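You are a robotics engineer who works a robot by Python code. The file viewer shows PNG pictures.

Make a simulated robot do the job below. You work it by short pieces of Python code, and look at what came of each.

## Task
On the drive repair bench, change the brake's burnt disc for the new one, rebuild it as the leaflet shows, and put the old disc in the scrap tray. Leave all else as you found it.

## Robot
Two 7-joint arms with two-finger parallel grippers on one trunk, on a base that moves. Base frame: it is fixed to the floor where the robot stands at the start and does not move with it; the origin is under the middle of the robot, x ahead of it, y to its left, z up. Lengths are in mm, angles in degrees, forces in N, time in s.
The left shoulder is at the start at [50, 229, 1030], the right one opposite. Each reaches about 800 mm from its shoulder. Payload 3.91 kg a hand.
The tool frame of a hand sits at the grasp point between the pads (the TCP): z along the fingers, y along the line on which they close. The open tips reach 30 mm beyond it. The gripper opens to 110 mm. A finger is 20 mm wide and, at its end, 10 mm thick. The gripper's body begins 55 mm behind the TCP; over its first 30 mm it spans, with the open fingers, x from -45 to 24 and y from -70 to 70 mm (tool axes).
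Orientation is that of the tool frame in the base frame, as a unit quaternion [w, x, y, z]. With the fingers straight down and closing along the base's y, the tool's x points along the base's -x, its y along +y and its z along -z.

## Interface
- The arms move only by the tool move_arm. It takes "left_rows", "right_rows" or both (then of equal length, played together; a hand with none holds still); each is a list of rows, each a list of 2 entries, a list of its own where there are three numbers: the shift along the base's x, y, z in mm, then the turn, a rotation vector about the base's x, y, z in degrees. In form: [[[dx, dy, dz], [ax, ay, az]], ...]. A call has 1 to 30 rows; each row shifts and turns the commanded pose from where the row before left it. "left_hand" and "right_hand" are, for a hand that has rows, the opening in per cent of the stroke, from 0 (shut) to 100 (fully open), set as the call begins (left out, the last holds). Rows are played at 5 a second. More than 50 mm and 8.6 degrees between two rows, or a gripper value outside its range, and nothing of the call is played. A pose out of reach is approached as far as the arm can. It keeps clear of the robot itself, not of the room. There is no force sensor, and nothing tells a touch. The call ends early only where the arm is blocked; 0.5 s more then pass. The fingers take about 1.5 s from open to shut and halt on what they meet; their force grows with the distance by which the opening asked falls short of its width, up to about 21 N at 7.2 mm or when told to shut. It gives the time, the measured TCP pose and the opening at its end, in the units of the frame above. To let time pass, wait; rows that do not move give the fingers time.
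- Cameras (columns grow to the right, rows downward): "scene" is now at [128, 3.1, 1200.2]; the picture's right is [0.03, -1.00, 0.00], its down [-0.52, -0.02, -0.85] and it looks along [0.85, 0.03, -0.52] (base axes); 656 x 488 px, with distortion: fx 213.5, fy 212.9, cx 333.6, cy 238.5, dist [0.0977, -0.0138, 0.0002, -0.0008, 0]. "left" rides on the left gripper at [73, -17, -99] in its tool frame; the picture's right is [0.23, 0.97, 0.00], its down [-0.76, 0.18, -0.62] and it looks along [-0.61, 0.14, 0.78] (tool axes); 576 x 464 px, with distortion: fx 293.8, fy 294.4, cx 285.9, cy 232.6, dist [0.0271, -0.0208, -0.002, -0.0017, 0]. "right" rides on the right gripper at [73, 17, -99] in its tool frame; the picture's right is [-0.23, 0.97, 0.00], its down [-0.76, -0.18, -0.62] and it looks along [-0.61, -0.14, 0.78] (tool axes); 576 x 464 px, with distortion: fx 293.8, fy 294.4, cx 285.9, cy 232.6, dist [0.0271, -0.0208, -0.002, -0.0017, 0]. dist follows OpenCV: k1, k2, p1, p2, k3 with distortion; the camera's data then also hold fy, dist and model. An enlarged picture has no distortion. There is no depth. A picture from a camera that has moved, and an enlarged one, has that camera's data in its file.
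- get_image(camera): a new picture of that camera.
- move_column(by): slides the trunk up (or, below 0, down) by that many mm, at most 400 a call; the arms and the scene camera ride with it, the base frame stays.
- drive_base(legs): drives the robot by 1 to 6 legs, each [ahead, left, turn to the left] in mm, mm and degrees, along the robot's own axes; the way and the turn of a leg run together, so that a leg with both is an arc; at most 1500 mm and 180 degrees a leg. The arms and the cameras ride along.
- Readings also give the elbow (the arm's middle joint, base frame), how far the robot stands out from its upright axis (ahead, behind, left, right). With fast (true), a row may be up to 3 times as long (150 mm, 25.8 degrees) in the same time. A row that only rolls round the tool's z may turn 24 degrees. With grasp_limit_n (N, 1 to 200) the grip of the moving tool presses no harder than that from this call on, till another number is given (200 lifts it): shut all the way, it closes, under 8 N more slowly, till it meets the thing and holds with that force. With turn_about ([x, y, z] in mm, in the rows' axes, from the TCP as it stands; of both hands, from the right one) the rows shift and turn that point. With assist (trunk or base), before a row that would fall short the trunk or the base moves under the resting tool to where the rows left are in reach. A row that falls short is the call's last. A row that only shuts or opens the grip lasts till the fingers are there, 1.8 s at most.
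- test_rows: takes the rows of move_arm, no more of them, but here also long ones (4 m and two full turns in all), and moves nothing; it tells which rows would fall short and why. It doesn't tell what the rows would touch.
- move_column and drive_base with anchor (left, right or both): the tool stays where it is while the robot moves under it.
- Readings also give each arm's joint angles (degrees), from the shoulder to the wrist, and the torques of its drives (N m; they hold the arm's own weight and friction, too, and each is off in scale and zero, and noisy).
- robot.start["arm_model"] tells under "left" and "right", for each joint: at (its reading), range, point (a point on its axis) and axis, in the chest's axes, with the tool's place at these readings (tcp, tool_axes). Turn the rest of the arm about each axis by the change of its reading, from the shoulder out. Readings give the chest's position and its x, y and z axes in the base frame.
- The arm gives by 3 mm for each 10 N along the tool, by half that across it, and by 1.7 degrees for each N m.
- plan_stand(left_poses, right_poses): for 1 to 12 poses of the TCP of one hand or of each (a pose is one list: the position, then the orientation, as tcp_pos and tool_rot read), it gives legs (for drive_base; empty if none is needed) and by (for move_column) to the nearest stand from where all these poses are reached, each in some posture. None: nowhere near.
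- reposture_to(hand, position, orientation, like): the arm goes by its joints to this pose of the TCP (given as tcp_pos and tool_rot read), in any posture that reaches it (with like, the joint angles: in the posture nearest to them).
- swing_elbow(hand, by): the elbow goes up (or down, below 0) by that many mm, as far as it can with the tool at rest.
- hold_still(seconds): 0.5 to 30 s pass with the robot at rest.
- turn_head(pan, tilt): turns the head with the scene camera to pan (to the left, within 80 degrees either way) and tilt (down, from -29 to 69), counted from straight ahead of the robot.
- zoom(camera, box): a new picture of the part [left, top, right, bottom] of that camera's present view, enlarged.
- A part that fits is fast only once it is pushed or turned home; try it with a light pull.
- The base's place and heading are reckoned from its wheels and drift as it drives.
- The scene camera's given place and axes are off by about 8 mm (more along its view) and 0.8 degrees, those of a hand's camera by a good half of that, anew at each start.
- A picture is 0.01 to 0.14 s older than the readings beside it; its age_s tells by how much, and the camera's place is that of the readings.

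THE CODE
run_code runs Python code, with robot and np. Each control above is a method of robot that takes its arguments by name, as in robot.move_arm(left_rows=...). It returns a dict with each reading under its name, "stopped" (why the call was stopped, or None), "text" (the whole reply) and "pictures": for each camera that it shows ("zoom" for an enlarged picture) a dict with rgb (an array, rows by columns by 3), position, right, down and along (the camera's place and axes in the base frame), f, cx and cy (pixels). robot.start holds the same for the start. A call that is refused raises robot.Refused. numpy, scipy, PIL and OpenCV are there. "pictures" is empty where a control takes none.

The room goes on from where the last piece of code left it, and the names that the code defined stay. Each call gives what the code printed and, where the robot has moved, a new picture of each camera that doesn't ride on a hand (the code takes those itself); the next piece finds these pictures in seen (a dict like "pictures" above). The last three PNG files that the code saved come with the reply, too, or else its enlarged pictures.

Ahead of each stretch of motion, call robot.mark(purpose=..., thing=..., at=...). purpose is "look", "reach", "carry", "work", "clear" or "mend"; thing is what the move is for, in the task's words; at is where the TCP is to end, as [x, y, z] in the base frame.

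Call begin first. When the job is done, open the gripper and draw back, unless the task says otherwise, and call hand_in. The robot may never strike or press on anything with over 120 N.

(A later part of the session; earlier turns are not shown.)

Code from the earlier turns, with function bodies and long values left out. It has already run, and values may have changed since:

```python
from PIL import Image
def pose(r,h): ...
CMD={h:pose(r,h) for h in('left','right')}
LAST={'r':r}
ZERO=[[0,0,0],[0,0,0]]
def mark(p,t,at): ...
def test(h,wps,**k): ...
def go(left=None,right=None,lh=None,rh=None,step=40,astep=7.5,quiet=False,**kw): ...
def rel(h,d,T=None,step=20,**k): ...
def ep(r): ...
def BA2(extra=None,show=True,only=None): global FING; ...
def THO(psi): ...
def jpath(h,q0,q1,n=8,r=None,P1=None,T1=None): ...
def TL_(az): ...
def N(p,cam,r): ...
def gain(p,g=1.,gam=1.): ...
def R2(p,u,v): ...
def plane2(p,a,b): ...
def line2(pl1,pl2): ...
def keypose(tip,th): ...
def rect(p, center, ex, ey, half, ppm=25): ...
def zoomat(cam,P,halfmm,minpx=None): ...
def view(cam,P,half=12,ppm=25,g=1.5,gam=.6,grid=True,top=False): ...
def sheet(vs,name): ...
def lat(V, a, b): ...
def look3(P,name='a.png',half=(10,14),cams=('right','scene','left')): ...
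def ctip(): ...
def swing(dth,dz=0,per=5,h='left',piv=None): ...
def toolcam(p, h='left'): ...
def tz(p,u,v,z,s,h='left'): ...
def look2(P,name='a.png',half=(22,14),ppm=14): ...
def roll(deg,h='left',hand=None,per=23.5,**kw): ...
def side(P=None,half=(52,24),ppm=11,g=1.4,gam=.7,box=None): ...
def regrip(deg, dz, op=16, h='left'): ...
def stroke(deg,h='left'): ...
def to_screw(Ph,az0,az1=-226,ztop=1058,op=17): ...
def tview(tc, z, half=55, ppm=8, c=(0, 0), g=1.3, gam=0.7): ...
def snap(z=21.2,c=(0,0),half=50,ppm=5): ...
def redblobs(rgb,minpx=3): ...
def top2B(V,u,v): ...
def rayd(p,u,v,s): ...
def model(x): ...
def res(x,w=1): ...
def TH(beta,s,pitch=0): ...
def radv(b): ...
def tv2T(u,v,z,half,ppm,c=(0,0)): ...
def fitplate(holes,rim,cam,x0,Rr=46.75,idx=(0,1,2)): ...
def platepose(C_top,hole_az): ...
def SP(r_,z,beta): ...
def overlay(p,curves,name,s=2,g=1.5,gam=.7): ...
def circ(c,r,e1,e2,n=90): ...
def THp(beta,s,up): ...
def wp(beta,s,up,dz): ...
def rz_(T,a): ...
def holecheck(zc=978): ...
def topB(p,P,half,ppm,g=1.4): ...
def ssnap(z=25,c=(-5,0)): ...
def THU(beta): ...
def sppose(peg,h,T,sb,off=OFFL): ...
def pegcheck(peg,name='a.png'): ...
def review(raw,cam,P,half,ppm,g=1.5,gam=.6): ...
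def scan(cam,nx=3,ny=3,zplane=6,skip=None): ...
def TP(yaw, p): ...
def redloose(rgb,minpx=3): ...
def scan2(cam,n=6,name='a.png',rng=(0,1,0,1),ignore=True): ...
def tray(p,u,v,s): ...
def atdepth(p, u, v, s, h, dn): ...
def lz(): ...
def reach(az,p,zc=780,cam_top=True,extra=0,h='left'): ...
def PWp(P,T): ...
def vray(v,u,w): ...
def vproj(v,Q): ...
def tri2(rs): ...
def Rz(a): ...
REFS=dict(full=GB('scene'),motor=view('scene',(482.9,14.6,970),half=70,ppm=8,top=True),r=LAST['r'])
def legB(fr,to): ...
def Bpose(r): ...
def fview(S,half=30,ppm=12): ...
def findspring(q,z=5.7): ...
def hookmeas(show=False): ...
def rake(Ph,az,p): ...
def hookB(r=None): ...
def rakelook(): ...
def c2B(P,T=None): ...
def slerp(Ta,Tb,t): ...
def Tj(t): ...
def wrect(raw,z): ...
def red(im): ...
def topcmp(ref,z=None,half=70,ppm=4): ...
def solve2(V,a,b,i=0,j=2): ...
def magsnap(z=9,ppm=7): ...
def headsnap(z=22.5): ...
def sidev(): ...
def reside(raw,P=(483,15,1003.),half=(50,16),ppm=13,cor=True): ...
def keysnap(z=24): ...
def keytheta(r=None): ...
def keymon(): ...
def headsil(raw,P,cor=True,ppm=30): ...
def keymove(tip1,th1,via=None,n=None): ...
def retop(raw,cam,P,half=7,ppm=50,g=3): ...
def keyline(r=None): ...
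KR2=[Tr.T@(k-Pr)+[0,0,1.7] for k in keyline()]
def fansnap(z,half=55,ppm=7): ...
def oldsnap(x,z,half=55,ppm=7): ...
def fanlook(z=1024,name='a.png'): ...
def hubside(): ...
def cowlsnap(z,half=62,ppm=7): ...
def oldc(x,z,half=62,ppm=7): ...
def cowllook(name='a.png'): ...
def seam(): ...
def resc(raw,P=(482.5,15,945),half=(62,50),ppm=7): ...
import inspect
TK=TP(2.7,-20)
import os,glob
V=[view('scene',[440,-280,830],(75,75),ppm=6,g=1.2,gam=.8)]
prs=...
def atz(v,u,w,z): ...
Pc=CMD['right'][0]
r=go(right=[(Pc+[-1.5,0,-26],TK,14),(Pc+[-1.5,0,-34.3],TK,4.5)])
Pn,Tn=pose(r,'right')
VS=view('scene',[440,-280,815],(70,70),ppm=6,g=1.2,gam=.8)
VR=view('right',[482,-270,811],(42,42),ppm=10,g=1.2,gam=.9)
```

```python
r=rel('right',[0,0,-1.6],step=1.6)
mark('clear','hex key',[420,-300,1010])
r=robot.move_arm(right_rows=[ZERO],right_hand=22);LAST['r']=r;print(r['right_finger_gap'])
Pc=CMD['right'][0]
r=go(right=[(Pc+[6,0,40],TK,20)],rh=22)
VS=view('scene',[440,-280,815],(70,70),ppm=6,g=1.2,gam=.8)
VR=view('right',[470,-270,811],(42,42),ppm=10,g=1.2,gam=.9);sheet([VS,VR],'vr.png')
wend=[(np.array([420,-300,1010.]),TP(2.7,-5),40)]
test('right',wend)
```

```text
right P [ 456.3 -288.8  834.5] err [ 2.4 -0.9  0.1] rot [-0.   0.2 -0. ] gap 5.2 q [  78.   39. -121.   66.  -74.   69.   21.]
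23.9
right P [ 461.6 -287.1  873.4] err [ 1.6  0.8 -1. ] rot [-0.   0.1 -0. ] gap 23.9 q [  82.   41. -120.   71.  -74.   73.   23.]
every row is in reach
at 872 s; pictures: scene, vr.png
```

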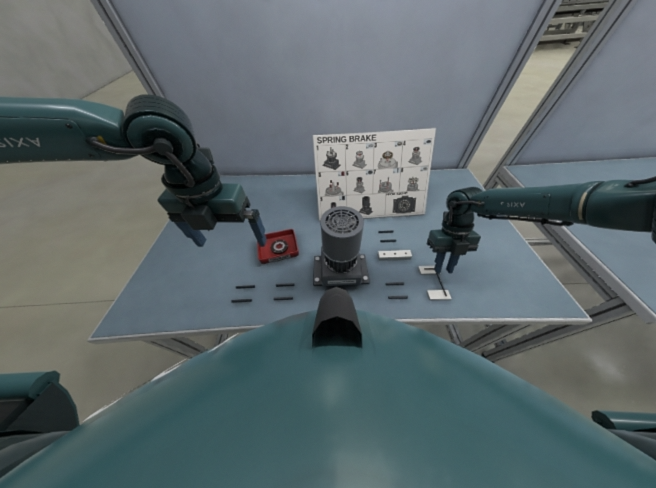

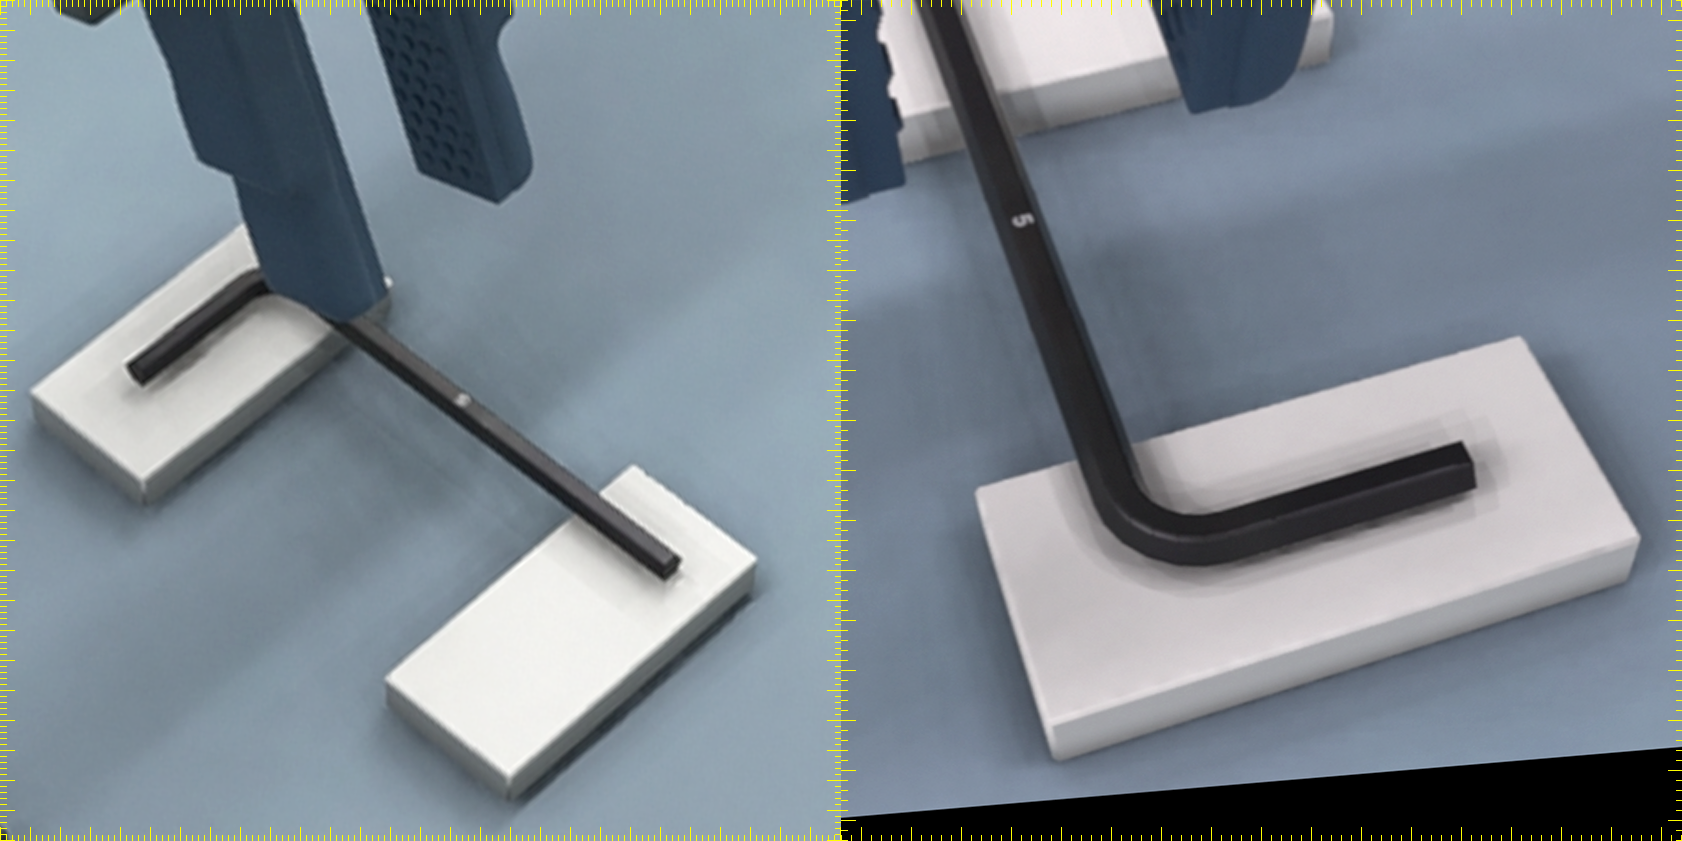

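```python
wend=[(np.array([400,-330,1020.]),TP(2.7,-5),40)]
test('right',wend)
mark('clear','hex key',wend[0][0])
r=go(right=wend,rh=100)
z=robot.zoom(camera='scene',box=[215,120,485,321])
Image.fromarray(z['pictures']['zoom']['rgb']).resize((1312,976),Image.LANCZOS).save('end_bench.png')
z=robot.zoom(camera='scene',box=[245,218,315,270])
Image.fromarray(z['pictures']['zoom']['rgb']).save('end_tray.png')
s=robot.start['pictures']['scene']['rgb']
Image.fromarray(s).resize((1312,976),Image.LANCZOS).save('start_scene.png')
print(r['left_finger_gap'],r['right_finger_gap'])
```

```text
every row is in reach
right P [ 400.6 -333.3 1019.7] err [ 0.6 -3.3 -0.3] rot [-0.2 -0.1 -0. ] gap 110.2 q [ 105.   72. -119.  110.  -88.   79.   34.]
110.2 110.2
at 874 s; pictures: scene, end_bench.png, end_tray.png, start_scene.png
```

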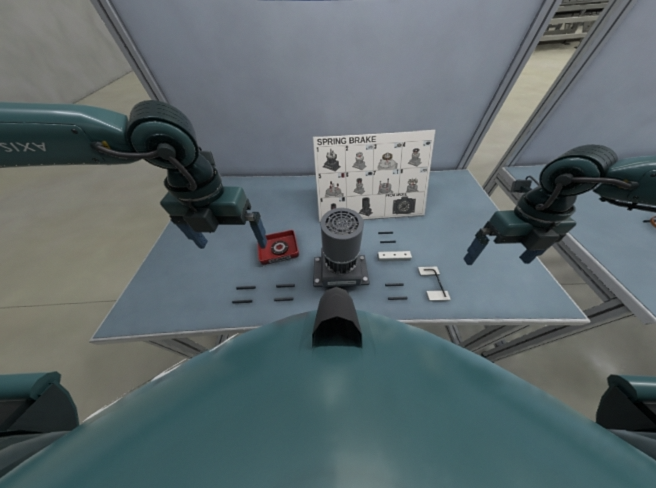

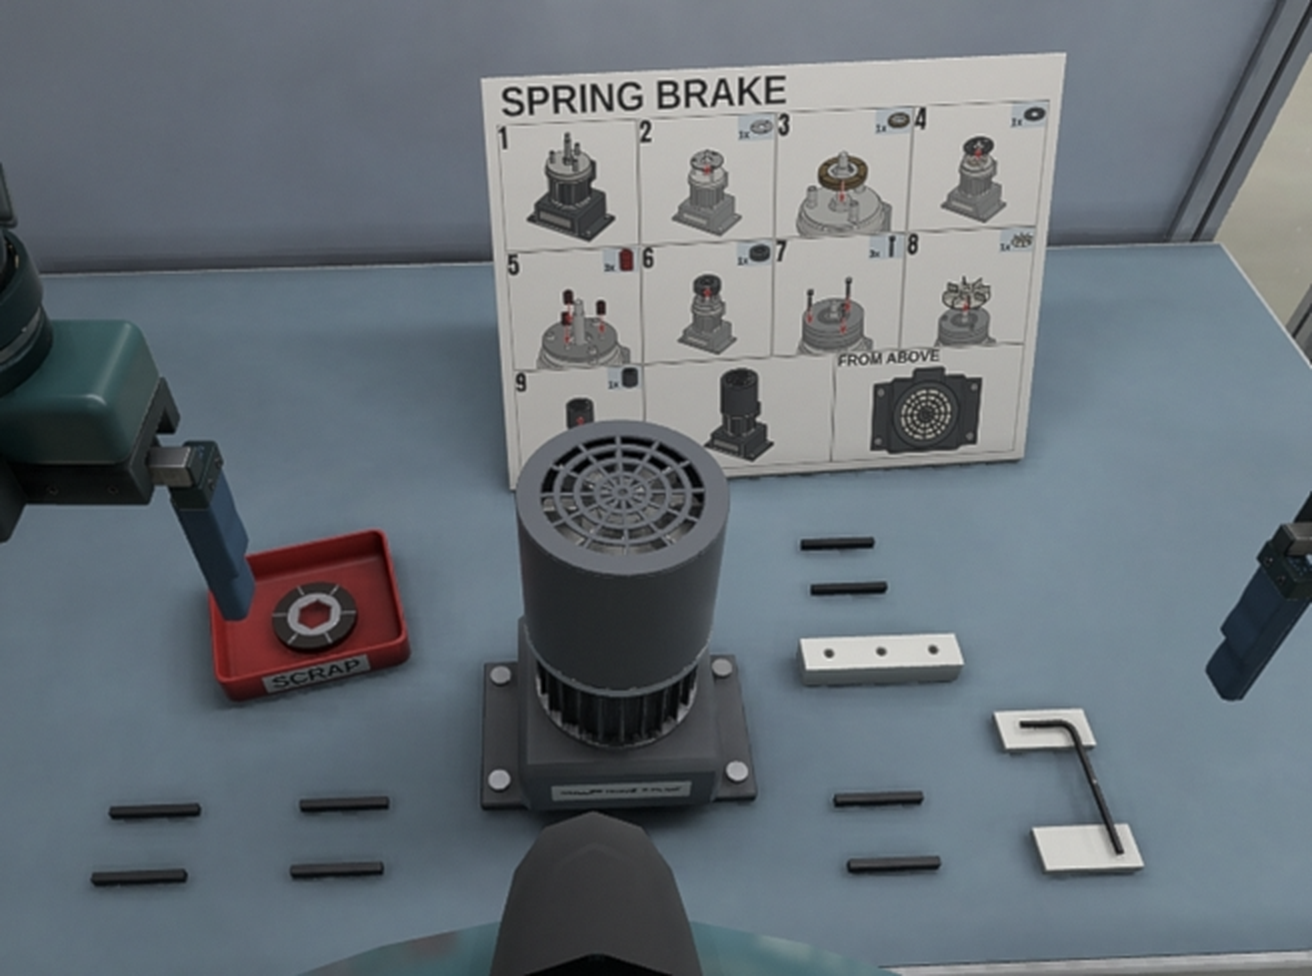

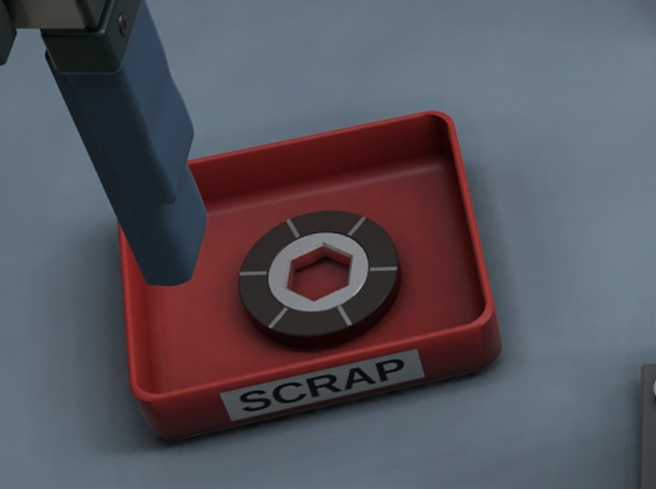

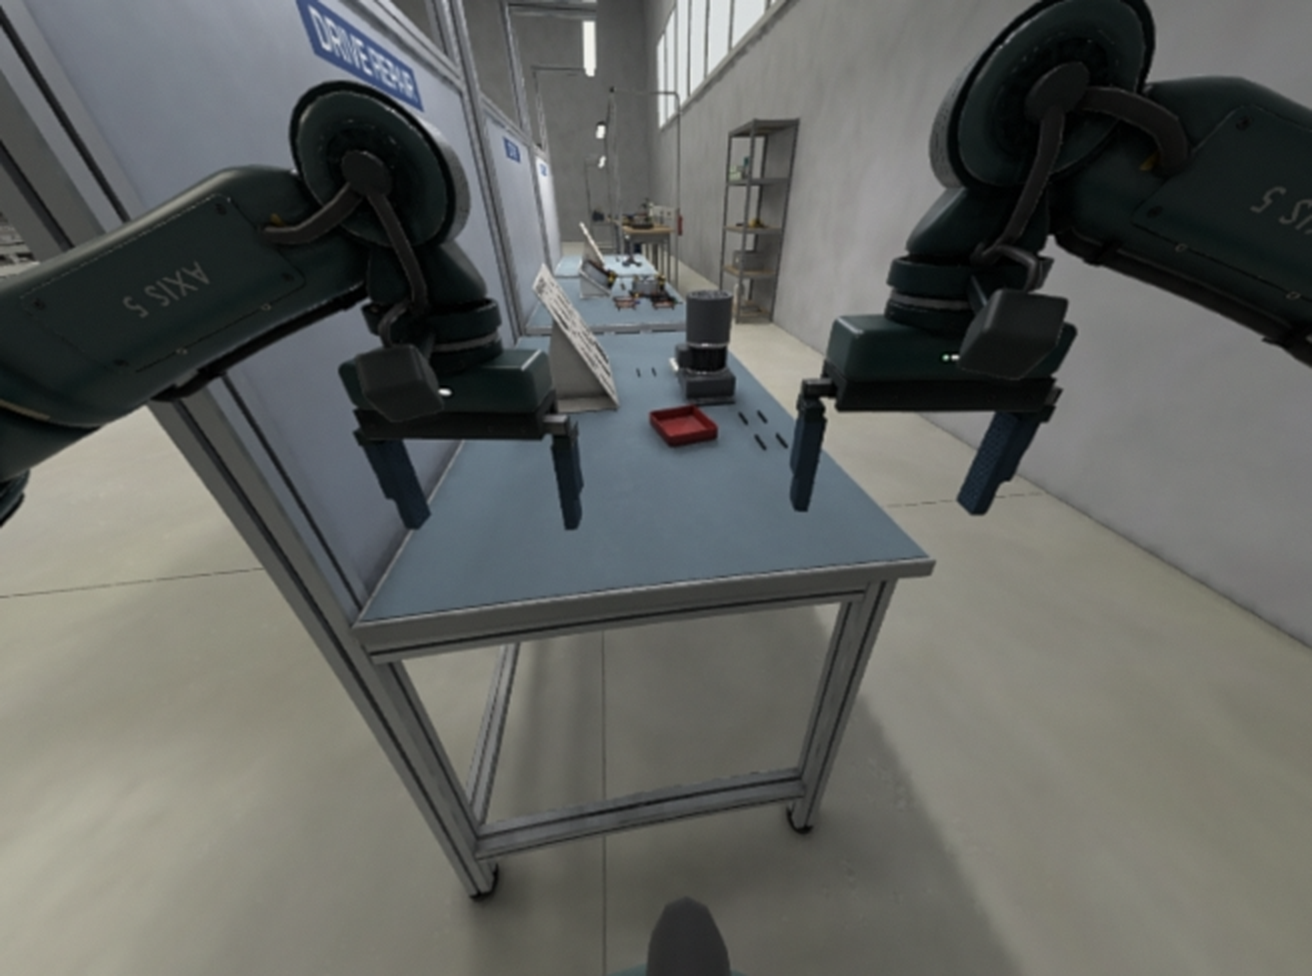

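```python
fs=sorted(glob.glob('*.png'),key=os.path.getmtime);print(len(fs),fs[:40])
print(list(REFS.keys()))
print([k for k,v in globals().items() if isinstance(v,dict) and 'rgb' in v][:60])
```

```text
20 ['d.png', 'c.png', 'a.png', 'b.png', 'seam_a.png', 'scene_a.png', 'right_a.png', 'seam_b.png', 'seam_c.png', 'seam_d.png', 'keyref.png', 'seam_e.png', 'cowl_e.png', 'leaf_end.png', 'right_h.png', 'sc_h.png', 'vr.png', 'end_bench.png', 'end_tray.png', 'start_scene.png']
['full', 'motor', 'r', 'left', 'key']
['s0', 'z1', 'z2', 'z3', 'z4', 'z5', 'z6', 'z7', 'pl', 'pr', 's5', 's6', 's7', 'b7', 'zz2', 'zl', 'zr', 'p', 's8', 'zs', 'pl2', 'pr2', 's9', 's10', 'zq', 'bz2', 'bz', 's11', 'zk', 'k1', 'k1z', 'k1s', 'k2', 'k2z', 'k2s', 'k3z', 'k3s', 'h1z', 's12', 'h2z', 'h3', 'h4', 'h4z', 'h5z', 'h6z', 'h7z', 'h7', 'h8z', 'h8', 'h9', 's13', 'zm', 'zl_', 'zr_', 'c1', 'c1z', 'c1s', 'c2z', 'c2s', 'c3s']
at 874 s; pictures: none, as the robot has not moved
```

```python
ks=['z3','z4','z5','z6','z7','zk']
I=Image.new('RGB',(656*3,488*2))
for i,k in enumerate(ks):
    I.paste(Image.fromarray(globals()[k]['rgb']).resize((656,488)),((i%3)*656,(i//3)*488))
I.save('early.png')
```

```text
at 874 s; pictures: early.png
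```

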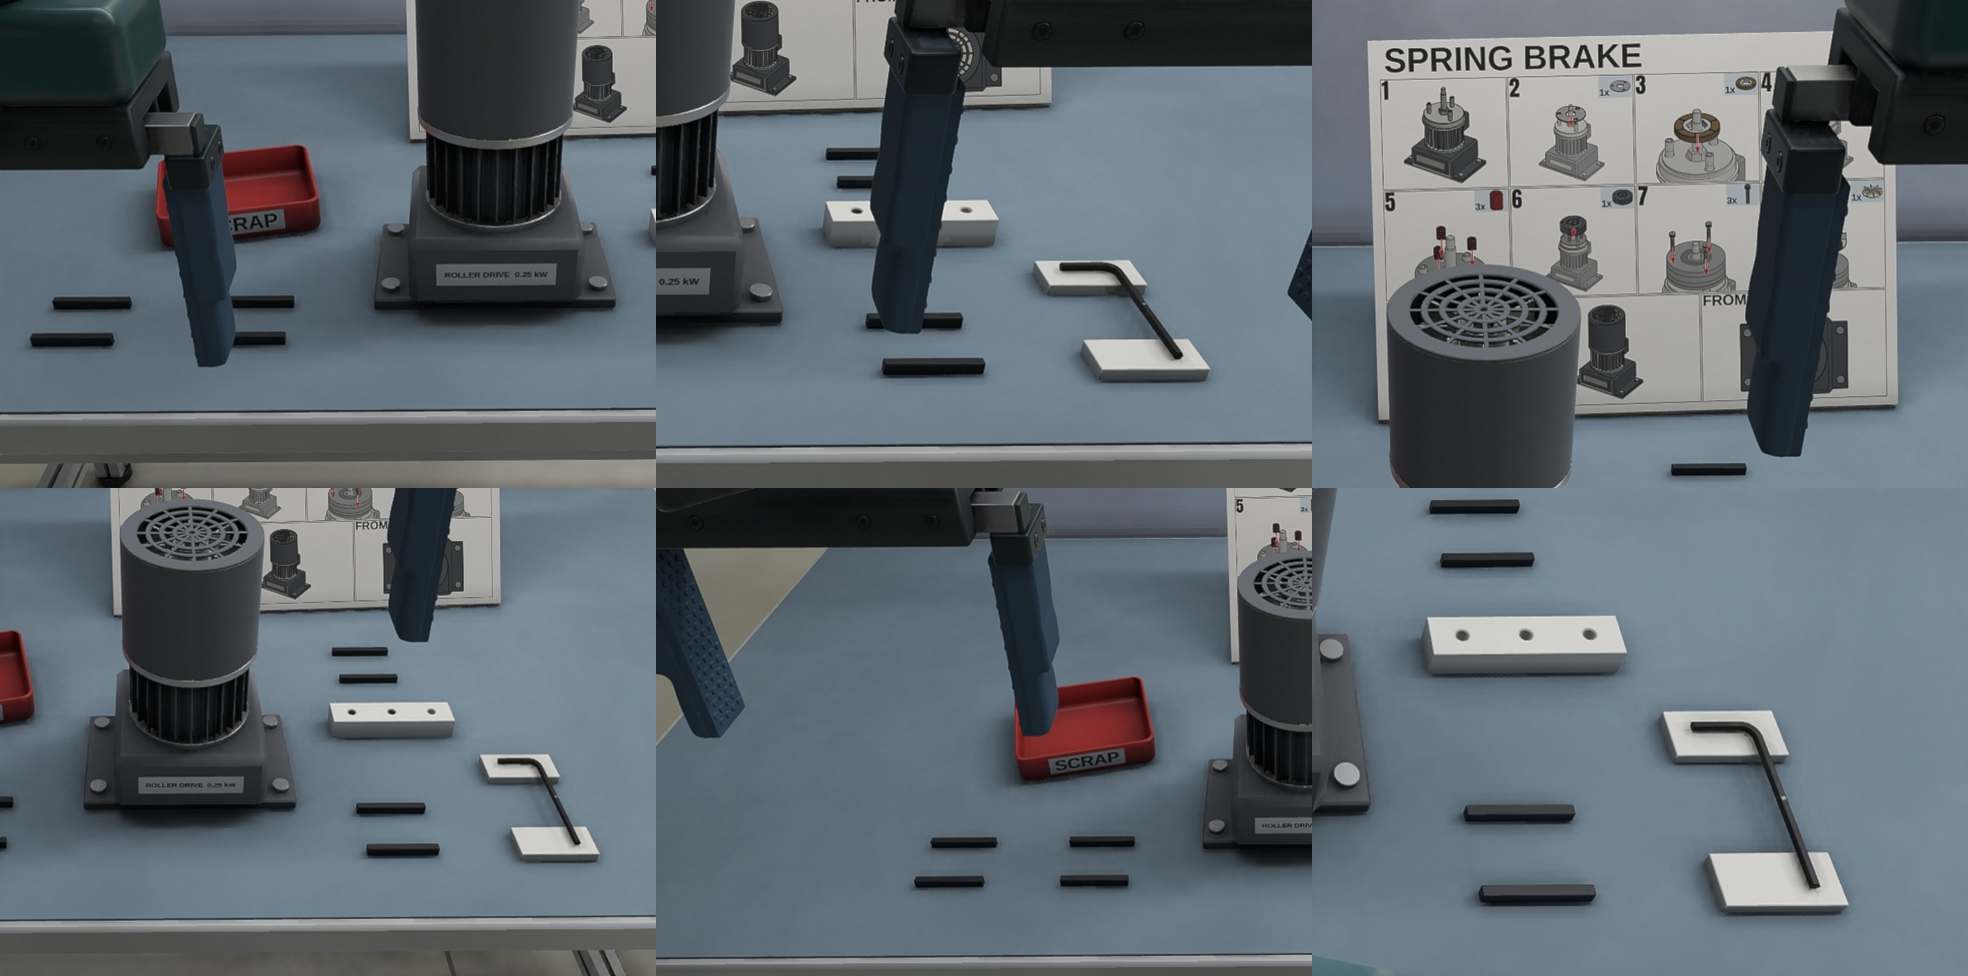

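Request:
hand_in()

```text
Handed in.
```

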